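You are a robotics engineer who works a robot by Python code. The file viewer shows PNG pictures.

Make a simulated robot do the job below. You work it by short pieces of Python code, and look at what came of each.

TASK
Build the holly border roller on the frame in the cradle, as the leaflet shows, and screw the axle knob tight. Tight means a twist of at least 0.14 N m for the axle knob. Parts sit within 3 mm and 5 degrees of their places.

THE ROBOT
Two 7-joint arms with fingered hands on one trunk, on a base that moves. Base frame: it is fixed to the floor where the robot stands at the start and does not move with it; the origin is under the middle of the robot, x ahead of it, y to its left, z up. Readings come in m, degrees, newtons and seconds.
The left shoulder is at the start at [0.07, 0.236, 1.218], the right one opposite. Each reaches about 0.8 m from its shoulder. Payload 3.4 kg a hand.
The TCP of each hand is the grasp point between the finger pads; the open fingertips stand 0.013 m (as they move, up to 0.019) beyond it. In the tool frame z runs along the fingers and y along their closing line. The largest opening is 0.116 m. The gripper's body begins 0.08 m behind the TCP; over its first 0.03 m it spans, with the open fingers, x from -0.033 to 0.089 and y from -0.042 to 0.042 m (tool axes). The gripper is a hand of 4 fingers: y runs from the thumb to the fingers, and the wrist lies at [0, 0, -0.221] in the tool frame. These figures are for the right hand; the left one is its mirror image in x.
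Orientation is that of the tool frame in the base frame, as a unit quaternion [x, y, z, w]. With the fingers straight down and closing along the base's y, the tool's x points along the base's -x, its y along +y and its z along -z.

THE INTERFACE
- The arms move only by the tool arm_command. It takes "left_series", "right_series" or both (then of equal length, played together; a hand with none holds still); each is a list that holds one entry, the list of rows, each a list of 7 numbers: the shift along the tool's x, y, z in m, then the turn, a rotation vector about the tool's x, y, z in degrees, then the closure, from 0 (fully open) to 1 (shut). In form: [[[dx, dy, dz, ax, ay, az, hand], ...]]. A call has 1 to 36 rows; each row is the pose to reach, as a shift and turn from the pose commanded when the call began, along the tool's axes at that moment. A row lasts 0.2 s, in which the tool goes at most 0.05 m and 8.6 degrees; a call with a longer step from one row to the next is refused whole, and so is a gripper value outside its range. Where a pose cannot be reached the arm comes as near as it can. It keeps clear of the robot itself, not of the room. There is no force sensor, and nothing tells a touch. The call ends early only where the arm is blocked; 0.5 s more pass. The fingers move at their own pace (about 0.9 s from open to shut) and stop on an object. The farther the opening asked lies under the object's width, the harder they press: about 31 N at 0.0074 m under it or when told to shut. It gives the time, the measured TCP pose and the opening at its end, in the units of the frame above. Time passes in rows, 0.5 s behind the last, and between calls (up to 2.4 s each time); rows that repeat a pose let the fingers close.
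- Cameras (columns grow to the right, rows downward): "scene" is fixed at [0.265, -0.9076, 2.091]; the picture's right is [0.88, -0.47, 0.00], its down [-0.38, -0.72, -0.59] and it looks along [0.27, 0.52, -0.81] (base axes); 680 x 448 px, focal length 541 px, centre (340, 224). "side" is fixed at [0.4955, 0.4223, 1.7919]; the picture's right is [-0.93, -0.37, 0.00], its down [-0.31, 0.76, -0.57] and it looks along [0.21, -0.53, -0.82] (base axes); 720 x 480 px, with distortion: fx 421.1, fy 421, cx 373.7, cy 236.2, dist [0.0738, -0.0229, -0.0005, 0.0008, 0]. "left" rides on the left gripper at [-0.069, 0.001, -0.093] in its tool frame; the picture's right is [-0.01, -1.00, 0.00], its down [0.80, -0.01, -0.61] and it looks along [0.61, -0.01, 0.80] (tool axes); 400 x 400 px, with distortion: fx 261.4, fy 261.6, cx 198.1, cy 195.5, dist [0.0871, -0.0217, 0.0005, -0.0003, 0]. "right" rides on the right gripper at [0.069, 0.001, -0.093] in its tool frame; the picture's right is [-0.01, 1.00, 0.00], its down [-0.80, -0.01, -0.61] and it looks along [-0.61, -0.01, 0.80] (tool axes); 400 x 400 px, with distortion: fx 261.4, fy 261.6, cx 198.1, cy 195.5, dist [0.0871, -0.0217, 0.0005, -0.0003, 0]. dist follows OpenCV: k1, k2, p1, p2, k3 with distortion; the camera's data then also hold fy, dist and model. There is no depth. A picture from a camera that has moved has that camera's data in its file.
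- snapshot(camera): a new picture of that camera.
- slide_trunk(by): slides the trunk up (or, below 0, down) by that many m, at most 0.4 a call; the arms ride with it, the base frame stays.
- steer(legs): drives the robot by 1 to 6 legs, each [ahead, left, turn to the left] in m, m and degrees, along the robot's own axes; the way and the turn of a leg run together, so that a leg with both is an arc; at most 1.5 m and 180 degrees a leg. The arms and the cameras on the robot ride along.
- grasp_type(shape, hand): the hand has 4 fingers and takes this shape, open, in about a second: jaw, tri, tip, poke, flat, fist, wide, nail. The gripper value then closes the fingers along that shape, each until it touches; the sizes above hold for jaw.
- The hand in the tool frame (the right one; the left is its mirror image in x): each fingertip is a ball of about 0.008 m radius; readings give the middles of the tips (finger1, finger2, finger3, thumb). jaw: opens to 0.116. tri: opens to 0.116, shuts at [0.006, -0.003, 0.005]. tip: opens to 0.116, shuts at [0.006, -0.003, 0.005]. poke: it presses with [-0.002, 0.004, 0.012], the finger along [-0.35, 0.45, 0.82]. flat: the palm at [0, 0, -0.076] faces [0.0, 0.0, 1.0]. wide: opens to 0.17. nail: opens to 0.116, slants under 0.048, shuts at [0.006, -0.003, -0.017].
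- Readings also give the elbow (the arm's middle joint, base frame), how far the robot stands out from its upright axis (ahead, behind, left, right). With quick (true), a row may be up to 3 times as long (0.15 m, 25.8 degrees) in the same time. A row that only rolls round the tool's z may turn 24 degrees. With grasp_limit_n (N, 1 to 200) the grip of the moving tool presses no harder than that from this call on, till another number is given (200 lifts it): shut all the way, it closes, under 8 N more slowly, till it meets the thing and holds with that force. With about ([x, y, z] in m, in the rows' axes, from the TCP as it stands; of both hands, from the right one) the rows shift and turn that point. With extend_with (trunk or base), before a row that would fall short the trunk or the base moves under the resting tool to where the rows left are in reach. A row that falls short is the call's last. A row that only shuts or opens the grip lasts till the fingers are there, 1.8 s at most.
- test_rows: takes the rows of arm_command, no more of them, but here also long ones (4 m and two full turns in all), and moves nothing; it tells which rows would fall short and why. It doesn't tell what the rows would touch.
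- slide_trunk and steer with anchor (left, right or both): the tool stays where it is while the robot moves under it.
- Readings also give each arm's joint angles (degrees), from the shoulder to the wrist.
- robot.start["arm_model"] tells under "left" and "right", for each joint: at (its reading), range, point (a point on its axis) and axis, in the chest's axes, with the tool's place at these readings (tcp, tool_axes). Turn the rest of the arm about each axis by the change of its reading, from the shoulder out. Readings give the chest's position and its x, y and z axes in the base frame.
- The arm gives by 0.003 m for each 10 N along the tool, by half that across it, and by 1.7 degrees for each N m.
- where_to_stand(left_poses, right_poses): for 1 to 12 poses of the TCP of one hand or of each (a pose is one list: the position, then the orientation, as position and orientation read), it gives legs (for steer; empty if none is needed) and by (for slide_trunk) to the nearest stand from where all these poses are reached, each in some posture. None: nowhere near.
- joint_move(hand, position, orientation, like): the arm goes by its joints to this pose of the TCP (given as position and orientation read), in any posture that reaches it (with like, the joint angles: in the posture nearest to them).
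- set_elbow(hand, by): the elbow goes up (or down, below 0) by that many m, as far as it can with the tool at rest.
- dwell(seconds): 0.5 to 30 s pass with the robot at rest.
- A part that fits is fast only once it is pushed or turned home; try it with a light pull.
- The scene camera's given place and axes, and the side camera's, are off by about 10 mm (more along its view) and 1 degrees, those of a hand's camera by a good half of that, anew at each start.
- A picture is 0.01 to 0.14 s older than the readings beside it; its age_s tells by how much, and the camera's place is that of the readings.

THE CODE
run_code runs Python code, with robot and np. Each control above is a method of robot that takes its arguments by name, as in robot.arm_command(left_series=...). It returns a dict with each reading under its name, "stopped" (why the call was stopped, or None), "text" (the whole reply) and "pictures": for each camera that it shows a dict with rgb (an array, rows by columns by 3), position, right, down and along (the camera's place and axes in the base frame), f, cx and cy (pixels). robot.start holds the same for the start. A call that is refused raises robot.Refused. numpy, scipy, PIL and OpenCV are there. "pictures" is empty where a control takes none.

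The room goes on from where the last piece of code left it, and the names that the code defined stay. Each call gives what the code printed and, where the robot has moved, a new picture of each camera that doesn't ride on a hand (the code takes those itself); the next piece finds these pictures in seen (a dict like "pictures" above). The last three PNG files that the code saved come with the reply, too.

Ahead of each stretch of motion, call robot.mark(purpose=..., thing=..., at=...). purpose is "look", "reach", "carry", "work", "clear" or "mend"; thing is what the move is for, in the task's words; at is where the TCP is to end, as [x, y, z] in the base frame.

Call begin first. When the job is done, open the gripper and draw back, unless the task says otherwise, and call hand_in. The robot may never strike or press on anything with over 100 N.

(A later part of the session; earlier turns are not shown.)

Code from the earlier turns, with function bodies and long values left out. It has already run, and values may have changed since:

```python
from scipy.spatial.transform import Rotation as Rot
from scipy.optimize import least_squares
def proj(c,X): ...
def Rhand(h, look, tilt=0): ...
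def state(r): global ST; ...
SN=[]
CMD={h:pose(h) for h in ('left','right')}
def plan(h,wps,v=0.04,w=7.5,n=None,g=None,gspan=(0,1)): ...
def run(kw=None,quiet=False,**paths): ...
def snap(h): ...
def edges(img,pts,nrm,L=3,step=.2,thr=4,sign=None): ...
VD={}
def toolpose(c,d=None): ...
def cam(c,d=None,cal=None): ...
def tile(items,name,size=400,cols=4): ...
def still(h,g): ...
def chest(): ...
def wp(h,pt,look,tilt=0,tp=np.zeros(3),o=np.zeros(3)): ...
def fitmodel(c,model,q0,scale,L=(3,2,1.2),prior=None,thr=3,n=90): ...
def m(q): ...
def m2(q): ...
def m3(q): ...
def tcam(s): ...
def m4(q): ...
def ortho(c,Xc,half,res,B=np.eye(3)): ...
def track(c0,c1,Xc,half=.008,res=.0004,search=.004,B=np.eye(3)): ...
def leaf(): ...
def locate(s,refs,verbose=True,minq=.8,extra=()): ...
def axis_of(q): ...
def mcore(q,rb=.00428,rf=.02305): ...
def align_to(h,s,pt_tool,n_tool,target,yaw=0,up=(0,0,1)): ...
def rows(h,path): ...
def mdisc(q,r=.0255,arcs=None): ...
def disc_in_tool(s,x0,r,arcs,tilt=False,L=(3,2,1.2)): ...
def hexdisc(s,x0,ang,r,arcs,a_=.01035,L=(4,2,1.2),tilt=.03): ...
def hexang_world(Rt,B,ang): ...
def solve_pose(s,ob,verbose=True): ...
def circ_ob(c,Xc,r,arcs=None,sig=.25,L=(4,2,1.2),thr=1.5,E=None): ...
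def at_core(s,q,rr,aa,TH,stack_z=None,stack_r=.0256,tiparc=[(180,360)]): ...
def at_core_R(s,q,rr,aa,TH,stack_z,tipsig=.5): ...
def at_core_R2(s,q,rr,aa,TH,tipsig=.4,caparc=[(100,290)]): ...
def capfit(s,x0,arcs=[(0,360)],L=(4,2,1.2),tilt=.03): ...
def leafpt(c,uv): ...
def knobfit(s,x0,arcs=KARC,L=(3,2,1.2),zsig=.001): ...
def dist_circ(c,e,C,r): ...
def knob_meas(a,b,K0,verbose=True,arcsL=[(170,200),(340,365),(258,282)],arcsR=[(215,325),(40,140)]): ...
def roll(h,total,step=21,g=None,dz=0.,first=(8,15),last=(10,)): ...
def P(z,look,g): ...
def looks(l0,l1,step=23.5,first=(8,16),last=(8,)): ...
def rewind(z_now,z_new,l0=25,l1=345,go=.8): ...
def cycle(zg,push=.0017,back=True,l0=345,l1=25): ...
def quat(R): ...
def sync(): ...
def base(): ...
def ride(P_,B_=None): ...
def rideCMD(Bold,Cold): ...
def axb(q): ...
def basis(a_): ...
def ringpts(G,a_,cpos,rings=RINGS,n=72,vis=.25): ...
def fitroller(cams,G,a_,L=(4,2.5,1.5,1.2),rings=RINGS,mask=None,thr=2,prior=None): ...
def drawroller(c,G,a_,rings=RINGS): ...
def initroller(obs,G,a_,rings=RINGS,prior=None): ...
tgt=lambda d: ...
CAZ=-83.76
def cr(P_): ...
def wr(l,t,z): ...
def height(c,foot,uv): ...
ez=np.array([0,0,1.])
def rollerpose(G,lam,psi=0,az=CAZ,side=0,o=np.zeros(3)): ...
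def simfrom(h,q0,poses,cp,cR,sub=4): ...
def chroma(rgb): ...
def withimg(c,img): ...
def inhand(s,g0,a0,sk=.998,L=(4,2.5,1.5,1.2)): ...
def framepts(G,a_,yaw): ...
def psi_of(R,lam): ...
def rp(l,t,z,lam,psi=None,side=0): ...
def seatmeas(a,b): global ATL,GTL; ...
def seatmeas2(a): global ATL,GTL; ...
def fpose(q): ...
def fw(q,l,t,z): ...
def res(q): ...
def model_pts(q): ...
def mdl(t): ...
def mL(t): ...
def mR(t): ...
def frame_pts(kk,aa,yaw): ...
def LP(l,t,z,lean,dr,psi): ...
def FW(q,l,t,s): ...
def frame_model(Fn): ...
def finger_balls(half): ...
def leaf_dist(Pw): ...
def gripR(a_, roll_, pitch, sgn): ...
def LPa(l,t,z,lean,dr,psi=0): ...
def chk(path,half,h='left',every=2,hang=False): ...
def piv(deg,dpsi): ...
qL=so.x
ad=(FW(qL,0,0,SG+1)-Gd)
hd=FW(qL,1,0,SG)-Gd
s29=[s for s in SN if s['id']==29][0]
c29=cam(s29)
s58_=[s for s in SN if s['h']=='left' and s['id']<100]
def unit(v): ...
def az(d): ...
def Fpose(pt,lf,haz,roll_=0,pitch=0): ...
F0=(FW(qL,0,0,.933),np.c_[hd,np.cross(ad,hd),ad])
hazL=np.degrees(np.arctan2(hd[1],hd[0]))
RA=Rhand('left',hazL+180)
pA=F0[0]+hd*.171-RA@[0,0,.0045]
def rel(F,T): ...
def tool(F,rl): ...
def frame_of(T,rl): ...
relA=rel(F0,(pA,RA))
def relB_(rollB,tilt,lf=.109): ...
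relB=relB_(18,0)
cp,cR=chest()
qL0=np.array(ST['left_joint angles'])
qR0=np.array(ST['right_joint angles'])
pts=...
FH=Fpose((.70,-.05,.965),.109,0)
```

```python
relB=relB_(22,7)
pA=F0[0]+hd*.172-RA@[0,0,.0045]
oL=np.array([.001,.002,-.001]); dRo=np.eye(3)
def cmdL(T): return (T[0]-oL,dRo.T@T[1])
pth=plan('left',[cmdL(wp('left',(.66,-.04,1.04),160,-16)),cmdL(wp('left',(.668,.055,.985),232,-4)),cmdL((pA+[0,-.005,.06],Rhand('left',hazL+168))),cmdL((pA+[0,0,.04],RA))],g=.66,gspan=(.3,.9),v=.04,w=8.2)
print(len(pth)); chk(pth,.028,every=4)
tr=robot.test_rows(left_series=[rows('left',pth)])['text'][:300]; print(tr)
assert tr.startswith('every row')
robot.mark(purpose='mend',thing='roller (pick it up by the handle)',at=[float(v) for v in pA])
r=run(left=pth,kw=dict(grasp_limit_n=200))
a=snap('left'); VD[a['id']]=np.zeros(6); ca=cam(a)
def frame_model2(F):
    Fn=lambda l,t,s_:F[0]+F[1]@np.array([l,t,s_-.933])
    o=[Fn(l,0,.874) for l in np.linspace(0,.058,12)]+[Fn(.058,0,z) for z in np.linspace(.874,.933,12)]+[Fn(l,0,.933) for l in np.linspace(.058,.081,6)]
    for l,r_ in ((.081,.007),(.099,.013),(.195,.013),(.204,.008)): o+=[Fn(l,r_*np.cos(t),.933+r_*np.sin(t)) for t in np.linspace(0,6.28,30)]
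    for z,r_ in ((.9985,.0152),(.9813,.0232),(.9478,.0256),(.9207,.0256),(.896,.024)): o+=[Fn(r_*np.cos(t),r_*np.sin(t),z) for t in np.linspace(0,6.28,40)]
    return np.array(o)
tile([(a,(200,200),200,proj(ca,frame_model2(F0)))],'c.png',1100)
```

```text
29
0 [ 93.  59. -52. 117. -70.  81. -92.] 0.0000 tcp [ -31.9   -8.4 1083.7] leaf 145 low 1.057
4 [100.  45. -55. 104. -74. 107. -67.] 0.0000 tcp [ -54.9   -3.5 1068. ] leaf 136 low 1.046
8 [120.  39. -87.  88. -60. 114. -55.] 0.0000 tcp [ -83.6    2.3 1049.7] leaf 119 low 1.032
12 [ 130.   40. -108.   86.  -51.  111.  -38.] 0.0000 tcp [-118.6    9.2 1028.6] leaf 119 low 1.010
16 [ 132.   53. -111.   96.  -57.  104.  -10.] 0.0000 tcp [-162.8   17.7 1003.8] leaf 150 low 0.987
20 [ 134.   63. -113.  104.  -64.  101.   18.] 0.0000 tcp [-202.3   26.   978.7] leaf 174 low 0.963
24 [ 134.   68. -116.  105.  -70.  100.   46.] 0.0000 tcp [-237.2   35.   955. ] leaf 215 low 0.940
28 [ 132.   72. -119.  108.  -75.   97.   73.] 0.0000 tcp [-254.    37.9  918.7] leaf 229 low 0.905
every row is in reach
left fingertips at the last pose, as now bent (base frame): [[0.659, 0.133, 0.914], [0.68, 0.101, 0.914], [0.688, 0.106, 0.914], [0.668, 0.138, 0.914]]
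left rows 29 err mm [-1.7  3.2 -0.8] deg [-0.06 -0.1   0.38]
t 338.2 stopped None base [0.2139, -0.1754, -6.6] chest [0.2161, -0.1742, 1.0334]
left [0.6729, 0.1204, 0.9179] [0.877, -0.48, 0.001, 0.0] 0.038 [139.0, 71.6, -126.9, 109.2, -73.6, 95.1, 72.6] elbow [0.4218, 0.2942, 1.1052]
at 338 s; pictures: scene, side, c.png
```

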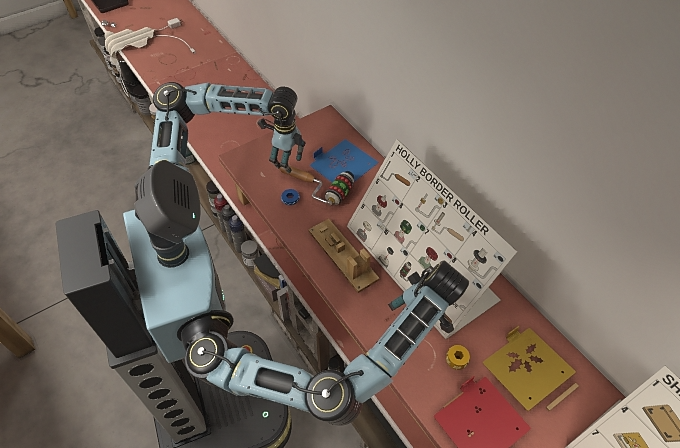

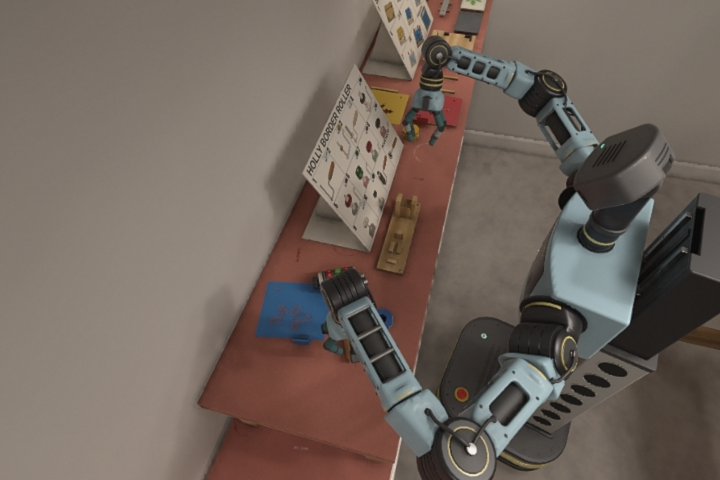

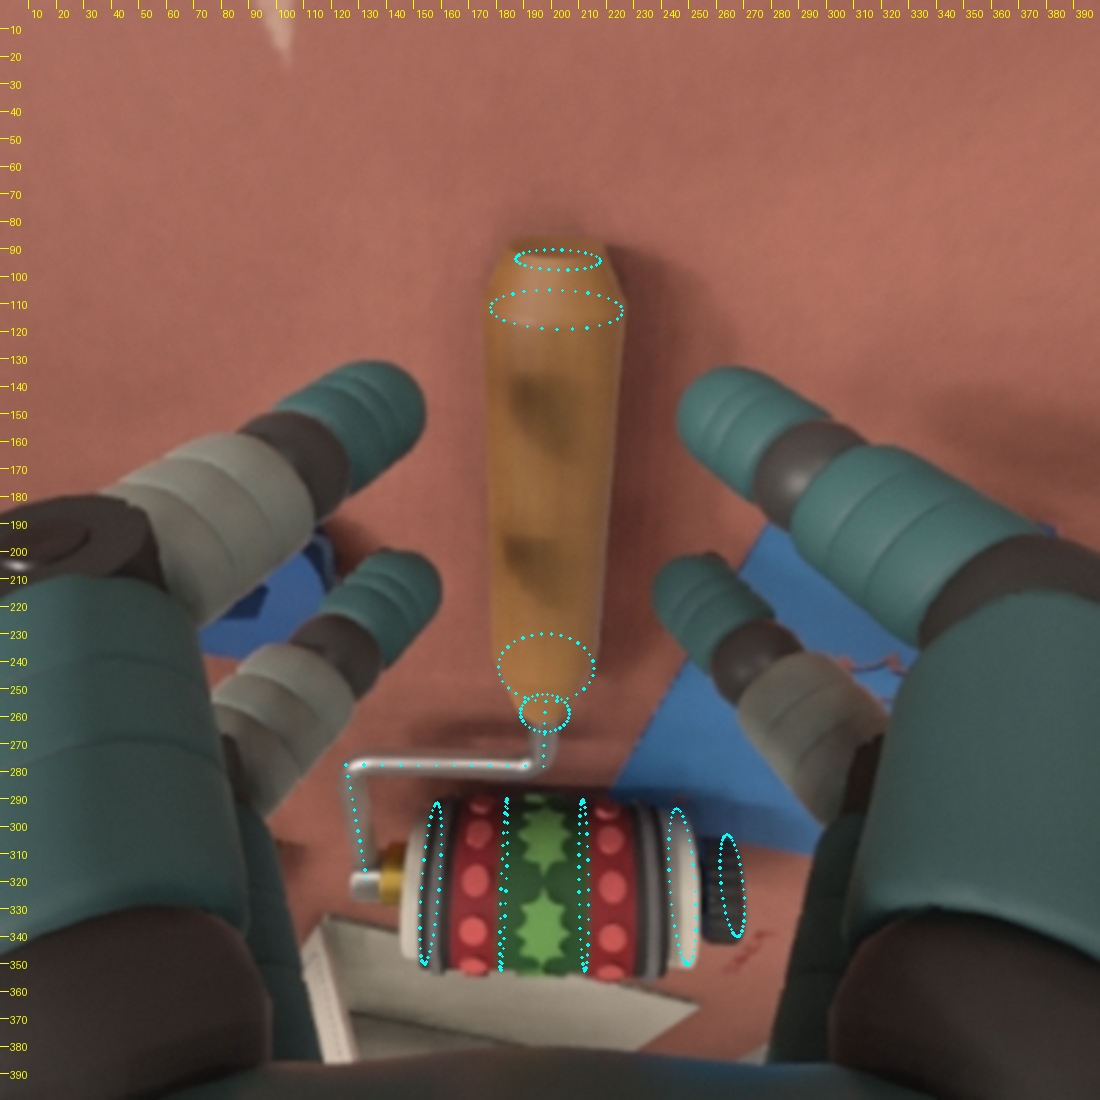

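```python
HR=.0138; HE=.2065
def sil(cpos,P0,P1,r0,r1,n):
    P=P0+np.outer(np.linspace(0,1,n),P1-P0); rr_=np.linspace(r0,r1,n); d=unit(P1-P0); out=[]
    v=cpos-P; v-=np.outer(v@d,d); D=np.linalg.norm(v,axis=1); v/=D[:,None]; w=np.cross(d,v); c_=np.clip(rr_/D,0,.99); s_=np.sqrt(1-c_**2)
    return [(P+rr_[:,None]*(v*c_[:,None]+sgn*w*s_[:,None]),np.tile(d,(n,1))) for sgn in (1,-1)]
def ring(C,r_,ax,th,B1,B2): 
    Q=C+r_*(np.outer(np.cos(th),B1)+np.outer(np.sin(th),B2)); return Q,-np.outer(np.sin(th),B1)+np.outer(np.cos(th),B2)
def frame_edges(F,cpos,hr,he,parts):
    Fn=lambda l,t,s_:F[0]+F[1]@np.array([l,t,s_-.933]); E=[]
    if 'h' in parts: E+=sil(cpos,Fn(.103,0,.933),Fn(he-.014,0,.933),hr,hr,40)
    if 't' in parts: E+=sil(cpos,Fn(.084,0,.933),Fn(.097,0,.933),.0078+(hr-.0078)*.12,.0078+(hr-.0078)*.88,6)
    if 'w' in parts: E+=sil(cpos,Fn(.058,0,.88),Fn(.058,0,.927),.003,.003,14)+sil(cpos,Fn(.012,0,.874),Fn(.052,0,.874),.003,.003,12)+sil(cpos,Fn(.063,0,.933),Fn(.077,0,.933),.003,.003,5)
    if 'd' in parts:
        E+=sil(cpos,Fn(0,0,.9735),Fn(0,0,.980),.0232,.0232,5)+sil(cpos,Fn(0,0,.907),Fn(0,0,.960),.0259,.0259,16)+sil(cpos,Fn(0,0,.989),Fn(0,0,.997),.015,.015,5)
        th0=np.arctan2((cpos-F[0])@F[1][:,1],(cpos-F[0])@F[1][:,0]); th=th0+np.linspace(-1.05,1.05,22)
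        for s_,r_ in ((.9813,.0232),(.9478,.0256),(.9207,.0256)): E.append(ring(Fn(0,0,s_),r_,None,th,F[1][:,0],F[1][:,1]))
    if 'e' in parts:
        th0=np.arctan2((cpos-F[0])@F[1][:,2],(cpos-F[0])@F[1][:,1]); E.append(ring(Fn(he,0,.933),.0092,None,th0+np.pi+np.linspace(-1.1,1.1,12),F[1][:,1],F[1][:,2]))
    return np.vstack([e[0] for e in E]),np.vstack([e[1] for e in E])
def occl(c,Q,T,half,h='left',extra=.002):
    Hb=finger_balls(half)*([1,1,1,1] if h=='left' else [-1,1,1,1]); Hb=Hb[:60]; W=T[0]+Hb[:,:3]@T[1].T; d=Q-c['position']; L_=np.linalg.norm(d,axis=1); d=d/L_[:,None]
    v=W-c['position']; t=d@v.T; dist=np.sqrt(np.maximum((v*v).sum(1)[None]-t**2,0)); return ((dist<Hb[:,3][None]+extra)&(t<L_[:,None]+.005)&(t>0)).any(1)
def fitframe(cams,F,parts,hands=(),L=(4,2.5,1.5,1.2),free=False,prior=None,thr=1.5):
    def Fq(q): return (F[0]+F[1][:,0]*.1+q[:3]-Rot.from_rotvec(q[3:6]).as_matrix()@F[1][:,0]*.1,Rot.from_rotvec(q[3:6]).as_matrix()@F[1])
    q=np.r_[np.zeros(6),HR,HE]
    for l in L:
        D=[]
        for c,pa in zip(cams,parts):
            Q,T_=frame_edges(Fq(q),c['position'],q[6],q[7],pa); p=proj(c,Q); tg=proj(c,Q+1e-4*T_)-p; nr=np.c_[tg[:,1],-tg[:,0]]; nr/=np.linalg.norm(nr,axis=1)[:,None]
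            ok=(p.min(1)>7)&(p[:,0]<c['rgb'].shape[1]-8)&(p[:,1]<min(c['rgb'].shape[0]-8,376 if c['rgb'].shape[0]==400 else 999))
            for T,half,h in hands: ok&=~occl(c,Q,T,half,h)
            e,o2=edges(c['rgb'],np.clip(p,7,390) if c['rgb'].shape[0]==400 else p,nr,l,thr=thr); ok&=o2; D.append((c,pa,ok,e[ok],nr[ok]))
        def f(q):
            o=[((proj(c,frame_edges(Fq(q),c['position'],q[6],q[7],pa)[0][ok])-e)*nr).sum(1) for c,pa,ok,e,nr in D]
            o.append([.3*(q[6]-HR)/(.001 if free else .00003),.3*(q[7]-HE)/(.003 if free else .0001)]); o.append(.3*q[:6]/np.r_[[.005]*3,[.06]*3])
            if prior: o.append(prior(Fq(q),q))
            return np.concatenate(o)
        so=least_squares(f,q,loss='cauchy',f_scale=.35,x_scale=[1e-3]*3+[.02]*3+[1e-3]*2); q=so.x
    sd_=.4*np.sqrt(np.diag(np.linalg.pinv(so.jac.T@so.jac)))
    print('frame fit: shift',(q[:3]*1e3).round(1),'turn',np.degrees(q[3:6]).round(2),'r',q[6].round(4),'end',q[7].round(4),'rms',np.median(np.abs(so.fun)).round(2),[len(d[3]) for d in D],'sd',(sd_[:3]*1e3).round(2),np.degrees(sd_[3:6]).round(2))
    return Fq(q),[d[3] for d in D],q
def halfgap(h): return np.abs(np.array(ST[h+'_fingertips'])[:,1]).mean()
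TA=toolpose(a)
F1,E_,q_=fitframe([ca],F0,['htwde'],hands=[(TA,halfgap('left'),'left')],free=True)
print('drum z',F1[0][2],'handle z at .195',(F1[0]+F1[1][:,0]*.195)[2],'roll',np.degrees(np.arcsin(F1[1][2,2])))
print('in tool: axis at .172',TA[1].T@(F1[0]+F1[1][:,0]*.172-TA[0]),TA[1].T@F1[1][:,0])
tile([(a,(200,220),150,E_[0]),(a,(200,220),150,proj(ca,frame_edges(F1,ca['position'],q_[6],q_[7],'htwde')[0]))],'c.png',950)
```

```text
frame fit: shift [-2.4  3.6  5.6] turn [ 2.82 -0.97  0.42] r 0.0132 end 0.204 rms 0.25 [228] sd [0.22 0.34 0.5 ] [0.28 0.14 0.03]
drum z 0.8872955246673565 handle z at .195 0.880320880429398 roll 2.0427820892502435
in tool: axis at .172 [-0.0021 -0.0007  0.0359] [-0.9994 -0.0022  0.0354]
at 338 s; pictures: c.png
```

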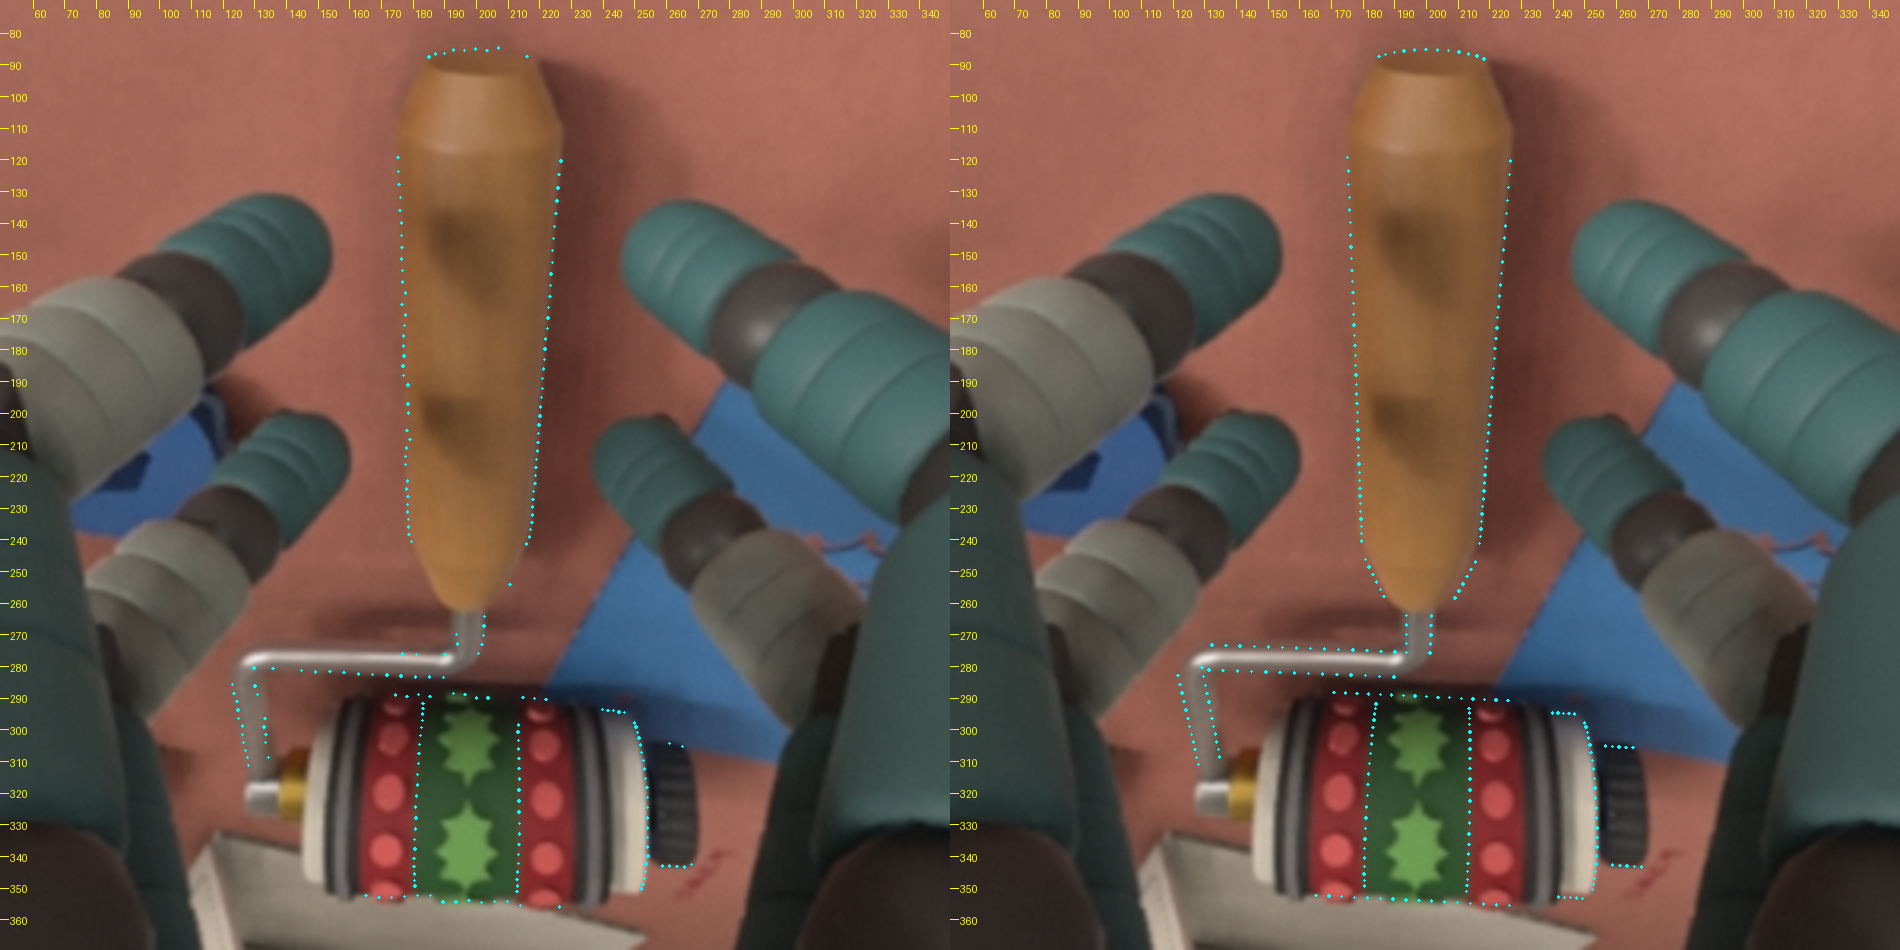

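```python
F2,E_,q_=fitframe([ca],F0,['htde'],hands=[(TA,halfgap('left'),'left')],free=True,prior=lambda F,q:[.3*((F[0]+F[1][:,0]*.195)[2]-q[6]-.859)/.0003,.3*(F[0][2]-.8853)/.0007])
a1=a; ca1=ca; TA1=TA
oL=TA[0]-CMD['left'][0]; dRo=TA[1]@CMD['left'][1].T
hz_=np.degrees(np.arctan2(F2[1][1,0],F2[1][0,0])); RA=Rhand('left',hz_+180); pA=F2[0]+F2[1][:,0]*.172-RA@[0,0,.0045]; print(pA,oL)
r=run(left=plan('left',[cmdL((pA+[0,0,.001],RA))],v=.011))
a=snap('left'); VD[a['id']]=np.zeros(6); ca=cam(a); TA=toolpose(a)
F3,E_,q_=fitframe([ca1,ca],F2,['htde','htde'],hands=[(TA,halfgap('left'),'left'),(TA1,halfgap('left'),'left')][:1],free=True)
print('drum z',F3[0][2],'handle z at .195',(F3[0]+F3[1][:,0]*.195)[2],'roll',np.degrees(np.arcsin(F3[1][2,2])))
print('in tool: axis at .172',TA[1].T@(F3[0]+F3[1][:,0]*.172-TA[0]),TA[1].T@F3[1][:,0])
tile([(a,(200,200),200,E_[1]),(a,(200,200),200,proj(ca,frame_edges(F3,ca['position'],q_[6],q_[7],'htwde')[0]))],'c.png',950)
```

```text
frame fit: shift [-3.4  4.7  2.4] turn [-0.13 -1.05  0.16] r 0.0139 end 0.2012 rms 0.17 [201] sd [0.27 0.41 0.23] [0.17 0.19 0.05]
[0.6722 0.1238 0.8792] [-0.0013  0.0034 -0.0016]
left rows 5 err mm [-1.1  1.9 -0.6] deg [-0.02 -0.2   0.6 ]
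t 339.7 stopped None base [0.2139, -0.1754, -6.6] chest [0.2162, -0.1743, 1.0339]
left [0.6723, 0.1223, 0.8812] [0.877, -0.481, 0.001, 0.0] 0.038 [132.1, 74.5, -124.6, 111.6, -78.2, 92.0, 73.1] elbow [0.4213, 0.2993, 1.0869]
frame fit: shift [ 0.5 -1.  -8.5] turn [-4.89 -1.61 -0.37] r 0.0151 end 0.2045 rms 0.36 [164, 127] sd [0.29 0.42 0.74] [0.4  0.26 0.05]
drum z 0.8885997998926389 handle z at .195 0.8561226304876741 roll -0.7109743184854542
in tool: axis at .172 [ 0.001  -0.0014  0.0202] [-0.9861 -0.0074  0.1657]
at 340 s; pictures: scene, side, c.png
```

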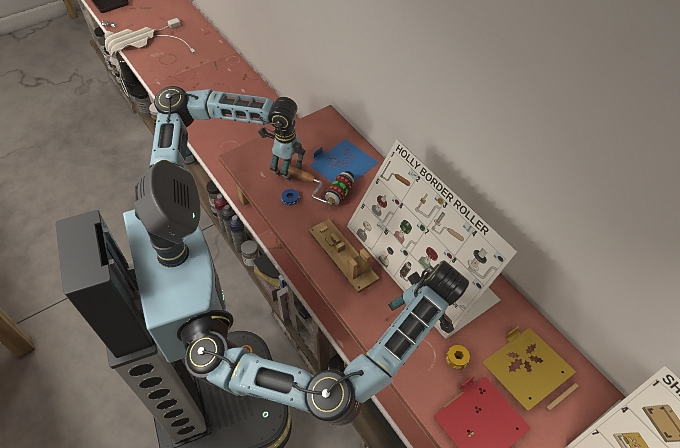

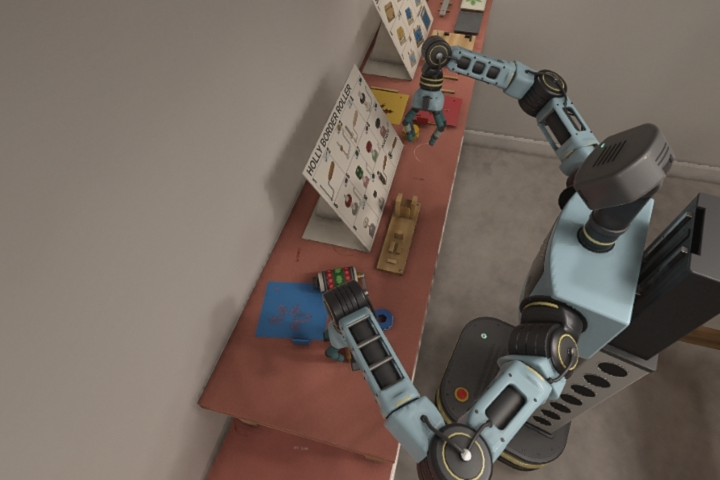

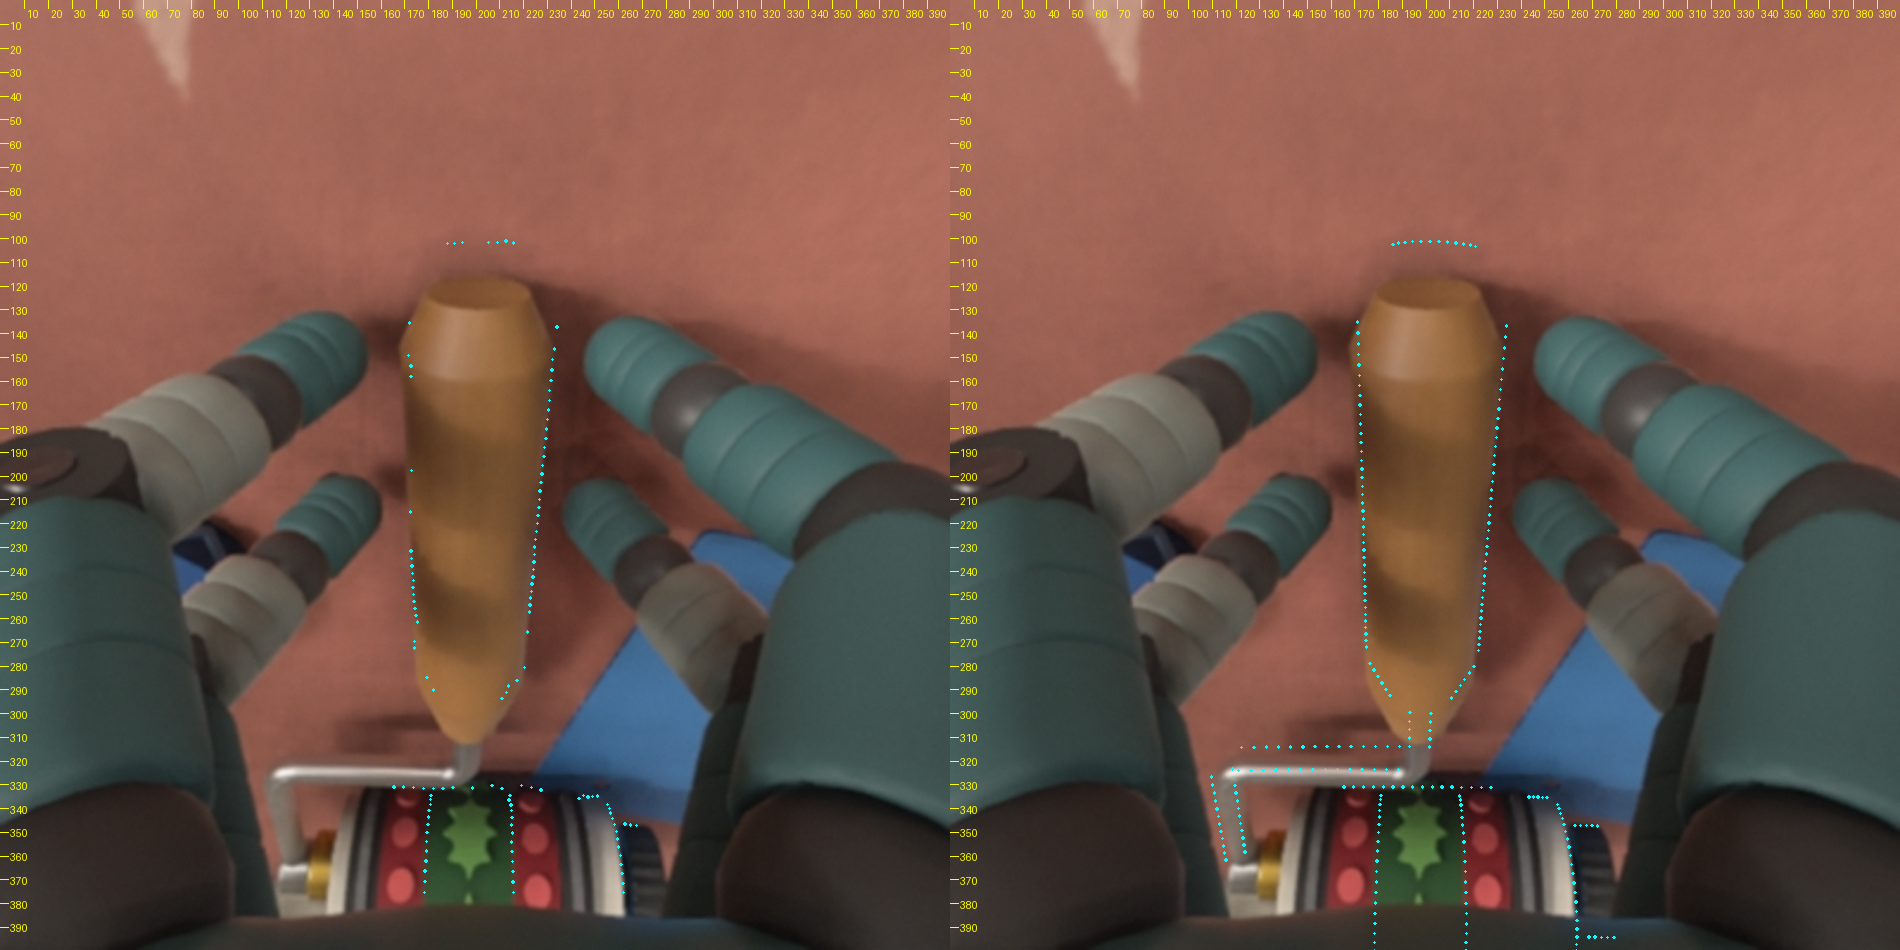

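```python
HR=.014; HE=.2058
print(TA[0],ST['left_position'])
zT=.5*(TA[0][2]+ST['left_position'][2]); pg=CMD['left'][0]+TA[1][:,0]*.0037+np.array([0,0,.878-zT]); Rc_=CMD['left'][1]
pth=[(pg,Rc_,.68),(pg,Rc_,.70),(pg,Rc_,1.),(pg,Rc_,1.)]+[(pg+[0,0,d],Rc_,1.) for d in (.003,.009,.016,.022)]
r=run(left=pth)
print(ST['left_fingertips'])
a=snap('left'); sc=snap('scene'); sd=snap('side')
tile([(a,(200,200),200,[]),(sc,(315,180),50,[])],'c.png',950)
```

```text
[0.6715 0.1223 0.8802] [0.6723, 0.1223, 0.8812]
left rows 8 err mm [-2.   1.7 -0.7] deg [0.62 0.23 0.34]
t 342.3 stopped None base [0.2139, -0.1754, -6.6] chest [0.2162, -0.1754, 1.0345]
left [0.6734, 0.119, 0.9004] [0.876, -0.483, -0.005, -0.003] 0.023 [132.9, 72.7, -122.7, 110.1, -76.3, 94.6, 72.9] elbow [0.4238, 0.2952, 1.0938]
[[-0.0186, 0.0188, 0.0032], [0.0188, 0.0187, 0.0048], [0.0191, -0.0178, 0.0047], [-0.0182, -0.0163, 0.0034]]
at 342 s; pictures: scene, side, c.png
```

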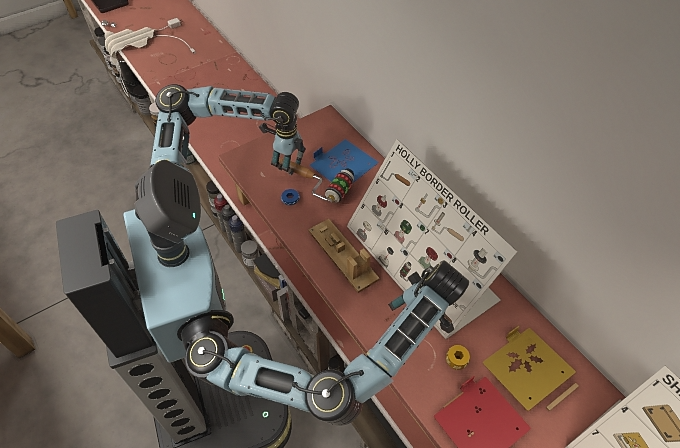

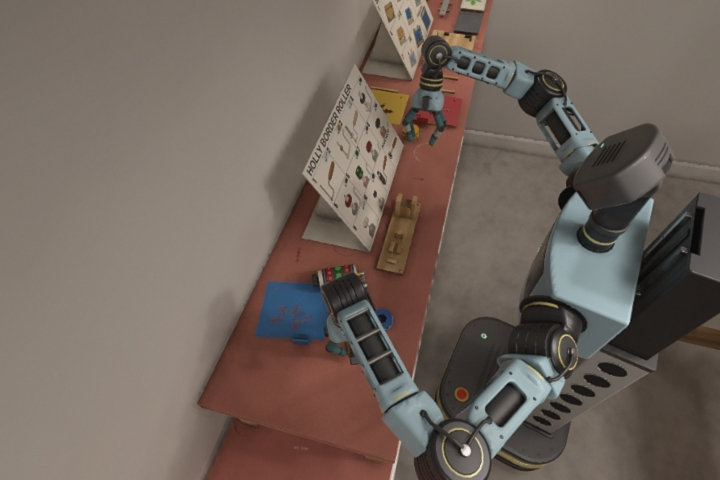

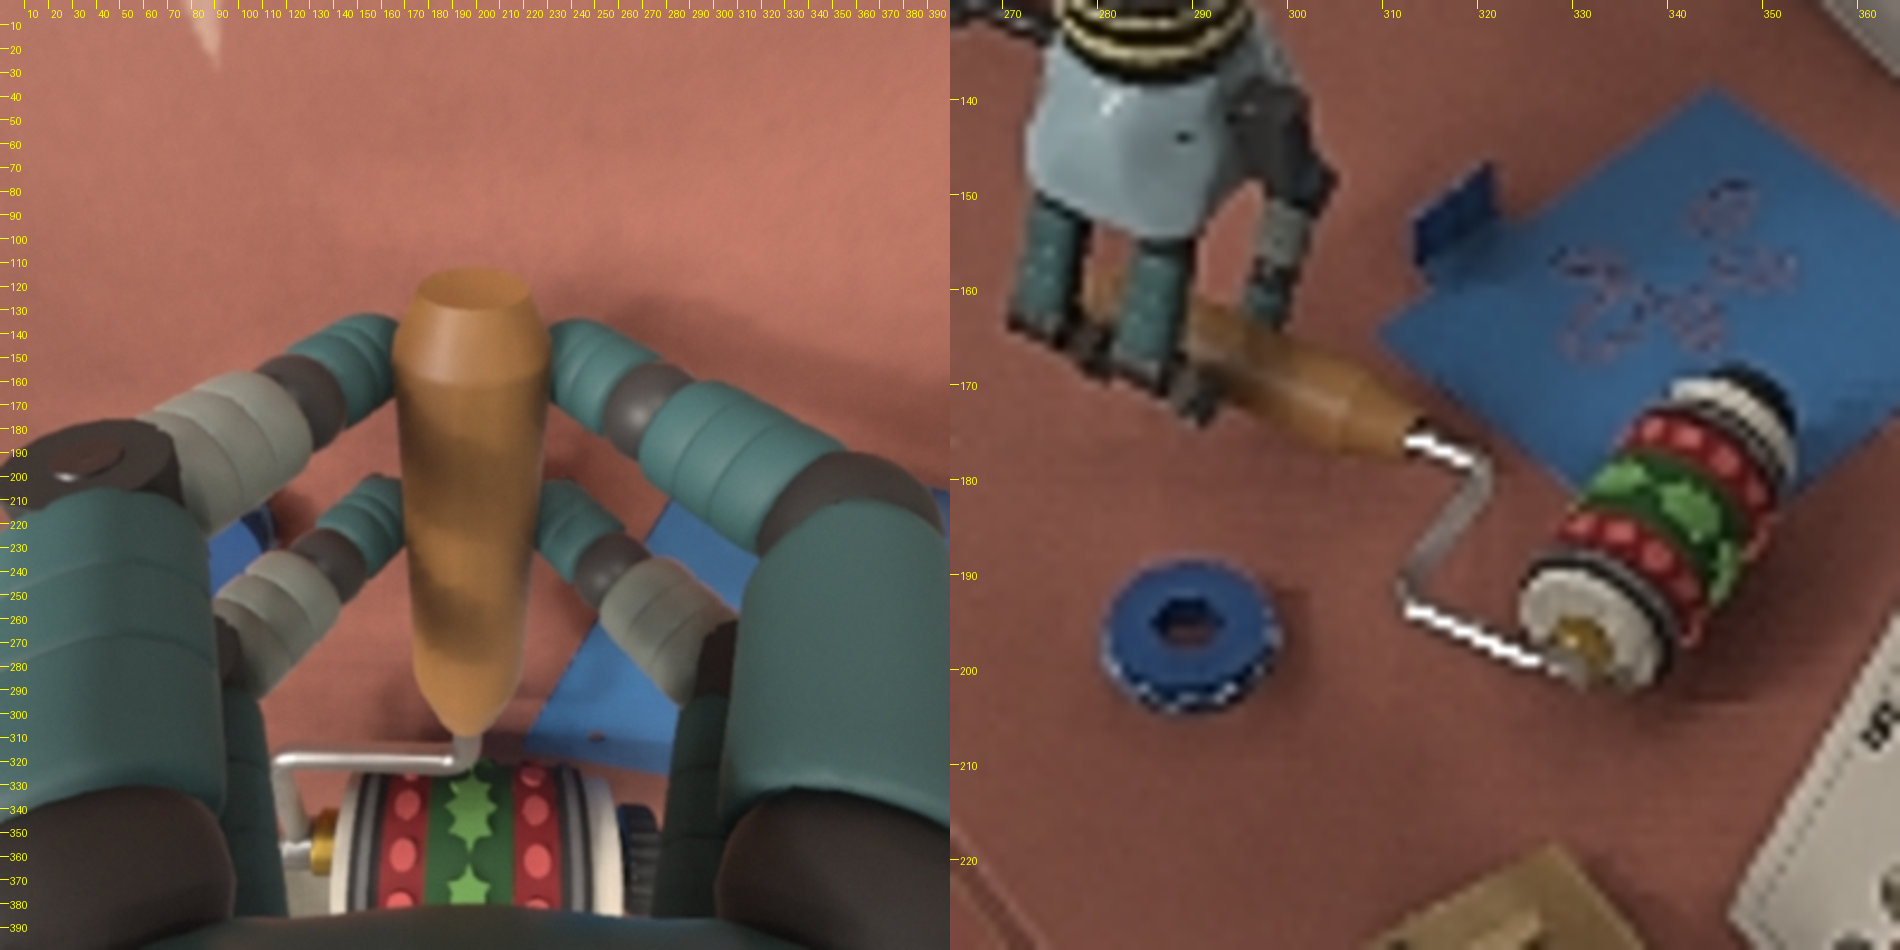

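```python
import cv2
def shift(s1,s2,box):
    x0,y0,x1,y1=box; A=cv2.cvtColor(s1['rgb'],cv2.COLOR_RGB2GRAY).astype(np.float32); B_=cv2.cvtColor(s2['rgb'],cv2.COLOR_RGB2GRAY).astype(np.float32)
    m=cv2.matchTemplate(B_[max(y0-14,0):y1+14,max(x0-14,0):x1+14],A[y0:y1,x0:x1],cv2.TM_CCOEFF_NORMED); j,i=np.unravel_index(m.argmax(),m.shape)
    d=lambda u,v,w:.5*(u-w)/(u-2*v+w)
    try: return round(i+d(m[j,i-1],m[j,i],m[j,i+1])-(x0-max(x0-14,0)),2),round(j+d(m[j-1,i],m[j,i],m[j+1,i])-(y0-max(y0-14,0)),2),round(float(m.max()),2)
    except IndexError: return None
a_0s=a; a_1s=snap('left')
r=state(robot.dwell(seconds=3)); a=snap('left')
for s1,s2 in ((a_0s,a_1s),(a_1s,a)): print('drum',shift(s1,s2,(140,330,250,368)),'end',shift(s1,s2,(172,108,228,165)))
print(r['t'],r['left_fingertips'],r['left_grip_width'],r['left_position'])
tile([(a,(200,180),75,[])],'c.png',950)
```

```text
drum (np.float64(0.03), np.float64(-0.02), 1.0) end (np.float64(0.04), np.float64(0.0), 1.0)
drum (np.float64(0.11), np.float64(0.11), 1.0) end (np.float64(0.18), np.float64(-0.08), 1.0)
345.4 [[-0.0186, 0.0188, 0.0032], [0.0199, 0.0191, 0.0043], [0.0191, -0.0178, 0.0047], [-0.0182, -0.0163, 0.0034]] 0.023 [0.6732, 0.1188, 0.9004]
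at 345 s; pictures: scene, side, c.png
```

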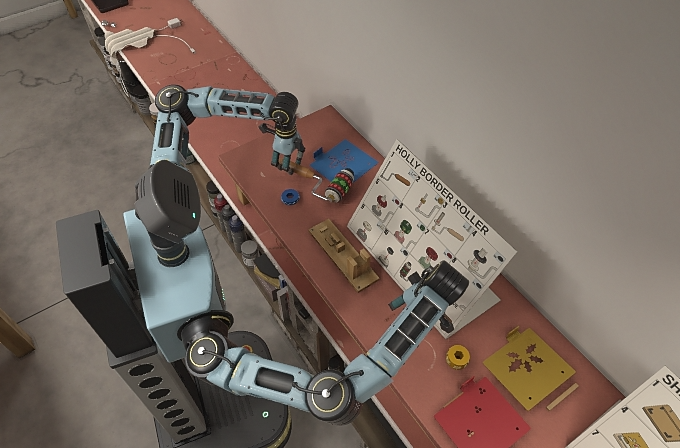

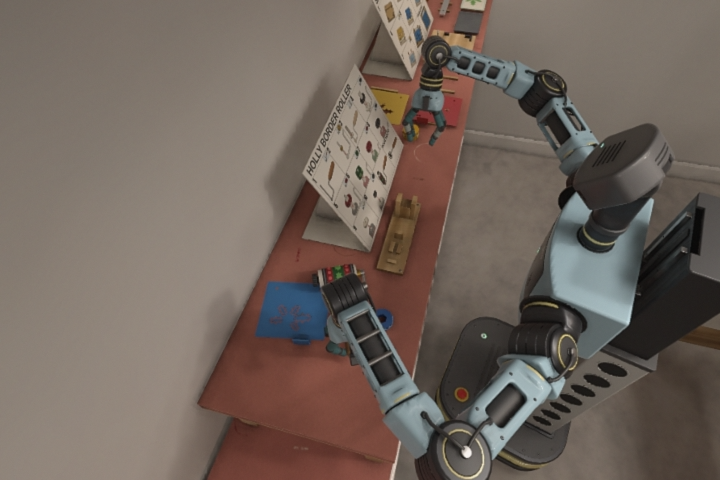

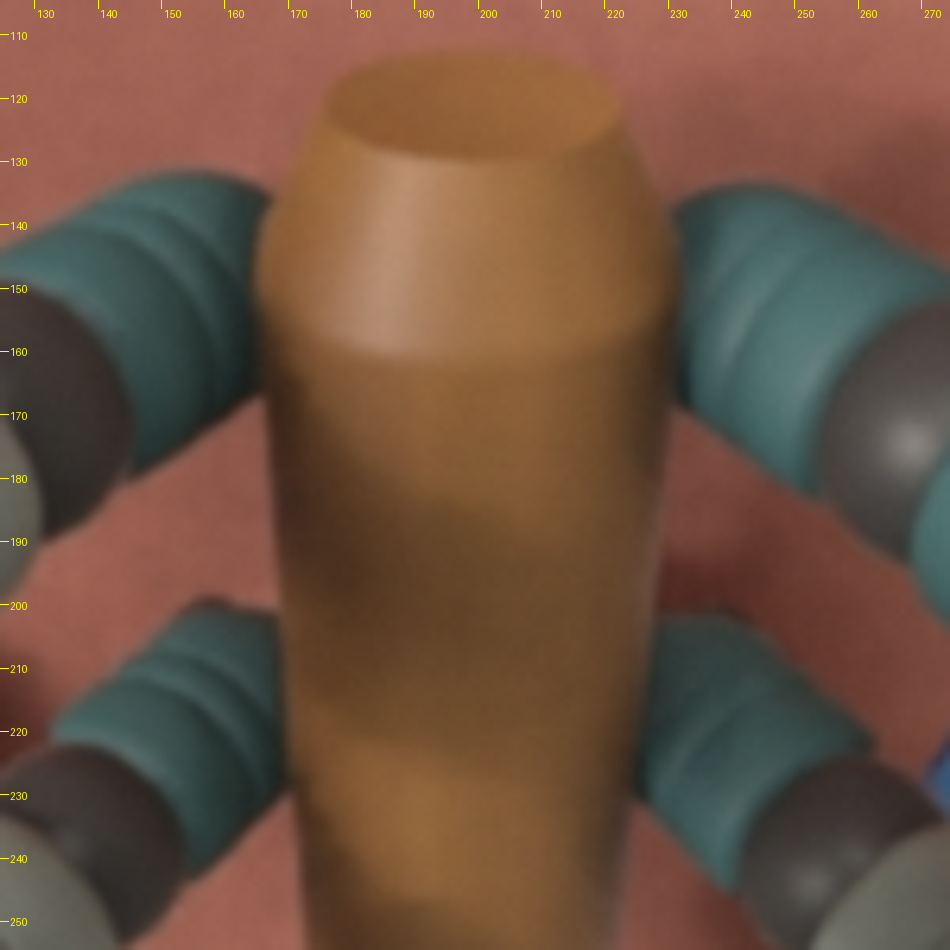

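```python
a2s=[s for s in SN if s['h']=='left' and s['id']>a1['id']][0]; ca2=cam(a2s); ct=tcam(a)
def crease(F,c,l,r_):
    return [proj(c,x[0][0])[0] for x in sil(c['position'],F[0]+F[1][:,0]*l,F[0]+F[1][:,0]*(l+.001),r_,r_,2)]
def Fp(F,l,t,s_): return F[0]+F[1]@np.array([l,t,s_-.933])
def Fmod(F,q,lc=.1):
    R=Rot.from_rotvec(q[3:6]).as_matrix(); return (F[0]+F[1][:,0]*lc+q[:3]-R@F[1][:,0]*lc,R@F[1])
V=[(ca1,dict(end=(200.5,89),rc=((175,111),(227,111)),fc=((179,242),(217,243)),uc=(197.5,279.3),lc=(126.5,278.5),ft=(131,321.5),kn=(266.5,324))),
   (ca2,dict(end=(200.5,122.8),rc=((168,146),(234,146)),fc=((175.5,287),(220.5,287)),uc=(196.3,326.5),lc=(114.5,326),ft=(121,370))),
   (ct,dict(end=(199.5,121),rc=((164.7,147.5),(232.5,148.5)),fc=((174.5,285),(220.5,285)),uc=(196.5,321),lc=(117.5,321),ft=(123,359.5)))]
def resF(F,c,o,D):
    r_,lr,le,lf,lw,sb=D; out=[]
    for k,u in o.items():
        if k in('rc','fc'):
            p=sorted(crease(F,c,lr if k=='rc' else lf,r_),key=lambda x:x[0]); out+=[(p[0]-u[0])*[1,.4],(p[1]-u[1])*[1,.4]]
        else:
            m=dict(end=(le,0,.933),uc=(lw,0,.933),lc=(lw,0,sb),ft=(0,0,sb),kn=(0,0,.998))[k]; out.append((proj(c,Fp(F,*m))[0]-u)*(.5 if k in('kn','ft') else 1))
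    return np.concatenate(out)
TA=toolpose(a); Ft0=(TA[1].T@(F2[0]+[0,0,.02]-TA[0]),TA[1].T@F2[1])
def f(q):
    Fa=Fmod(F2,q[:6]); Fb=Fmod(Ft0,q[6:12]); D=q[12:18]; Fa2=(Fa[0]+q[18:21],Fa[1])
    return np.r_[resF(Fa,*V[0],D)/.5,resF(Fa2,*V[1],D)/.5,resF(Fb,*V[2],D)/.5,q[18:21]/.0007,(Fp(Fa,D[1],0,.933)[2]-D[0]-.859)/.001,(Fa[0][2]-.8853)/.001,(Fa[1][2,2])/.02,(D-[.0135,.195,.2045,.1,.058,.874])/[.0005,.002,.002,.003,.002,.0015]]
so=least_squares(f,np.r_[np.zeros(12),.0137,.195,.205,.1,.058,.874,0,0,0],x_scale=[1e-3]*3+[.02]*3+[1e-3]*3+[.02]*3+[1e-3]*9); DIM=so.x[12:18]
print('dims',DIM.round(4),'rms',np.sqrt((so.fun**2).mean()).round(2),so.x[18:]*1e3)
Ft=Fmod(Ft0,so.x[6:12]); print('h in tool',Ft[1][:,0],'a in tool',Ft[1][:,2])
for x_ in (-.019,0,.019):
    l_=(x_-Ft[0][0])/Ft[1][0,0]; print('at tool x',x_,'l',round(l_,4),Fp(Ft,l_,0,.933))
relA=(-Ft[1].T@Ft[0],Ft[1].T)
oL=TA[0]-CMD['left'][0]; dRo=TA[1]@CMD['left'][1].T; print(oL)
Fn_=frame_of(TA,relA); hz_=np.degrees(np.arctan2(Fn_[1][1,0],Fn_[1][0,0])); print('now',Fn_[0],hz_,Fn_[1][:,1])
FH=Fpose((.715,-.05,.965),.109,10)
wl=[cmdL(tool(Fpose(Fp(Fn_,.109,0,.933)+[0,0,.03],.109,hz_-3,80),relA)),cmdL(tool(Fpose((.715,.025,.955),.109,85,45),relA)),cmdL(tool(Fpose((.715,-.02,.965),.109,45,14),relA)),cmdL(tool(FH,relA))]
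print(Fpose((0,0,0),0,hz_,90)[1][:,1])
pc=plan('left',wl,v=.015,w=4.8); print(len(pc)); chk(pc,.019,every=3)
for i in range(0,len(pc),3):
    F=frame_of((pc[i][0]+oL,dRo@pc[i][1]),relA); M=frame_model2(F); print(i,'drum',cr(F[0])[0],'low',M[:,2].min().round(3),'leaf',(leaf_dist(M).min()*1e3).round())
print(robot.test_rows(left_series=[rows('left',pc)])['text'][:300])
```

```text
dims [0.0142 0.1948 0.205  0.1013 0.0578 0.8751] rms 1.22 [-0.5067 -0.2922 -0.3911]
h in tool [-0.9994  0.0057  0.0341] a in tool [-0.0058 -1.     -0.0029]
at tool x -0.019 l 0.193 [-0.019   0.0001  0.0057]
at tool x 0 l 0.174 [0.     0.     0.0051]
at tool x 0.019 l 0.155 [ 0.019  -0.0001  0.0044]
[-0.0023  0.0015 -0.0015]
now [ 0.7666 -0.0278  0.9   ] 122.53400564982964 [-0.0213  0.0234  0.9995]
[-0. -0.  1.]
32
0 [ 134.   72. -122.  110.  -77.   95.   73.] 0.0000 tcp [-254.5   39.1  910. ] leaf 228 low 0.895
3 [ 138.   74. -120.  118.  -85.   95.   72.] 0.0000 tcp [-253.9   43.8  939.5] leaf 234 low 0.921
6 [ 140.   79. -120.  125.  -93.   90.   65.] 0.0000 tcp [-246.1   54.2  949.9] leaf 228 low 0.929
9 [ 140.   84. -120.  131. -102.   83.   59.] 0.0000 tcp [-233.7   67.3  956.2] leaf 213 low 0.933
12 [ 140.   89. -121.  136. -111.   74.   51.] 0.0000 tcp [-220.3   79.5  960.2] leaf 196 low 0.935
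15 [ 138.   97. -122.  137. -113.   59.   38.] 0.0000 tcp [-205.4   90.   963.4] leaf 181 low 0.937
18 [ 136.  101. -125.  134. -108.   43.   23.] 0.0000 tcp [-187.1  100.1  966. ] leaf 163 low 0.932
21 [ 134.  101. -129.  129.  -91.   26.   -2.] 0.0000 tcp [-166.8  108.9  967.6] leaf 144 low 0.926
24 [ 141.   95. -143.  119.  -40.   21.  -57.] 0.0000 tcp [-145.5  116.   967.8] leaf 126 low 0.921
27 [ 131.   81. -142.  107.   10.   34. -103.] 0.0000 tcp [-121.6  121.6  967.6] leaf 106 low 0.917
30 [ 118.   67. -137.   92.   26.   54. -116.] 0.0000 tcp [-95.5 125.9 966.8] leaf 83 low 0.913
31 [ 116.   64. -137.   90.   28.   57. -117.] 0.0000 tcp [-91.  126.5 966.6] leaf 79 low 0.911
0 drum [-99.4 112.2 907.7] low 0.882 leaf 66.0
3 drum [-91.5  99.2 936.7] low 0.904 leaf 66.0
6 drum [-76.3  80.7 951.6] low 0.914 leaf 60.0
9 drum [-61.6  63.8 957.1] low 0.916 leaf 49.0
12 drum [-51.   46.5 955.2] low 0.912 leaf 48.0
15 drum [-45.1  24.7 965.7] low 0.916 leaf 69.0
18 drum [-42.4   4.3 970.3] low 0.915 leaf 91.0
21 drum [-43.1 -13.7 968.6] low 0.911 leaf 100.0
24 drum [-49.8 -30.2 967.1] low 0.909 leaf 111.0
27 drum [-61.5 -43.  968.7] low 0.909 leaf 105.0
30 drum [-74.1 -48.7 965.9] low 0.907 leaf 88.0
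every row is in reach
left fingertips at the last pose, as now bent (base frame): [[0.8, -0.032, 0.946], [0.763, -0.04, 0.946], [0.762, -0.041, 0.983], [0.799, -0.032, 0.982]]
at 345 s; pictures: scene, side
```

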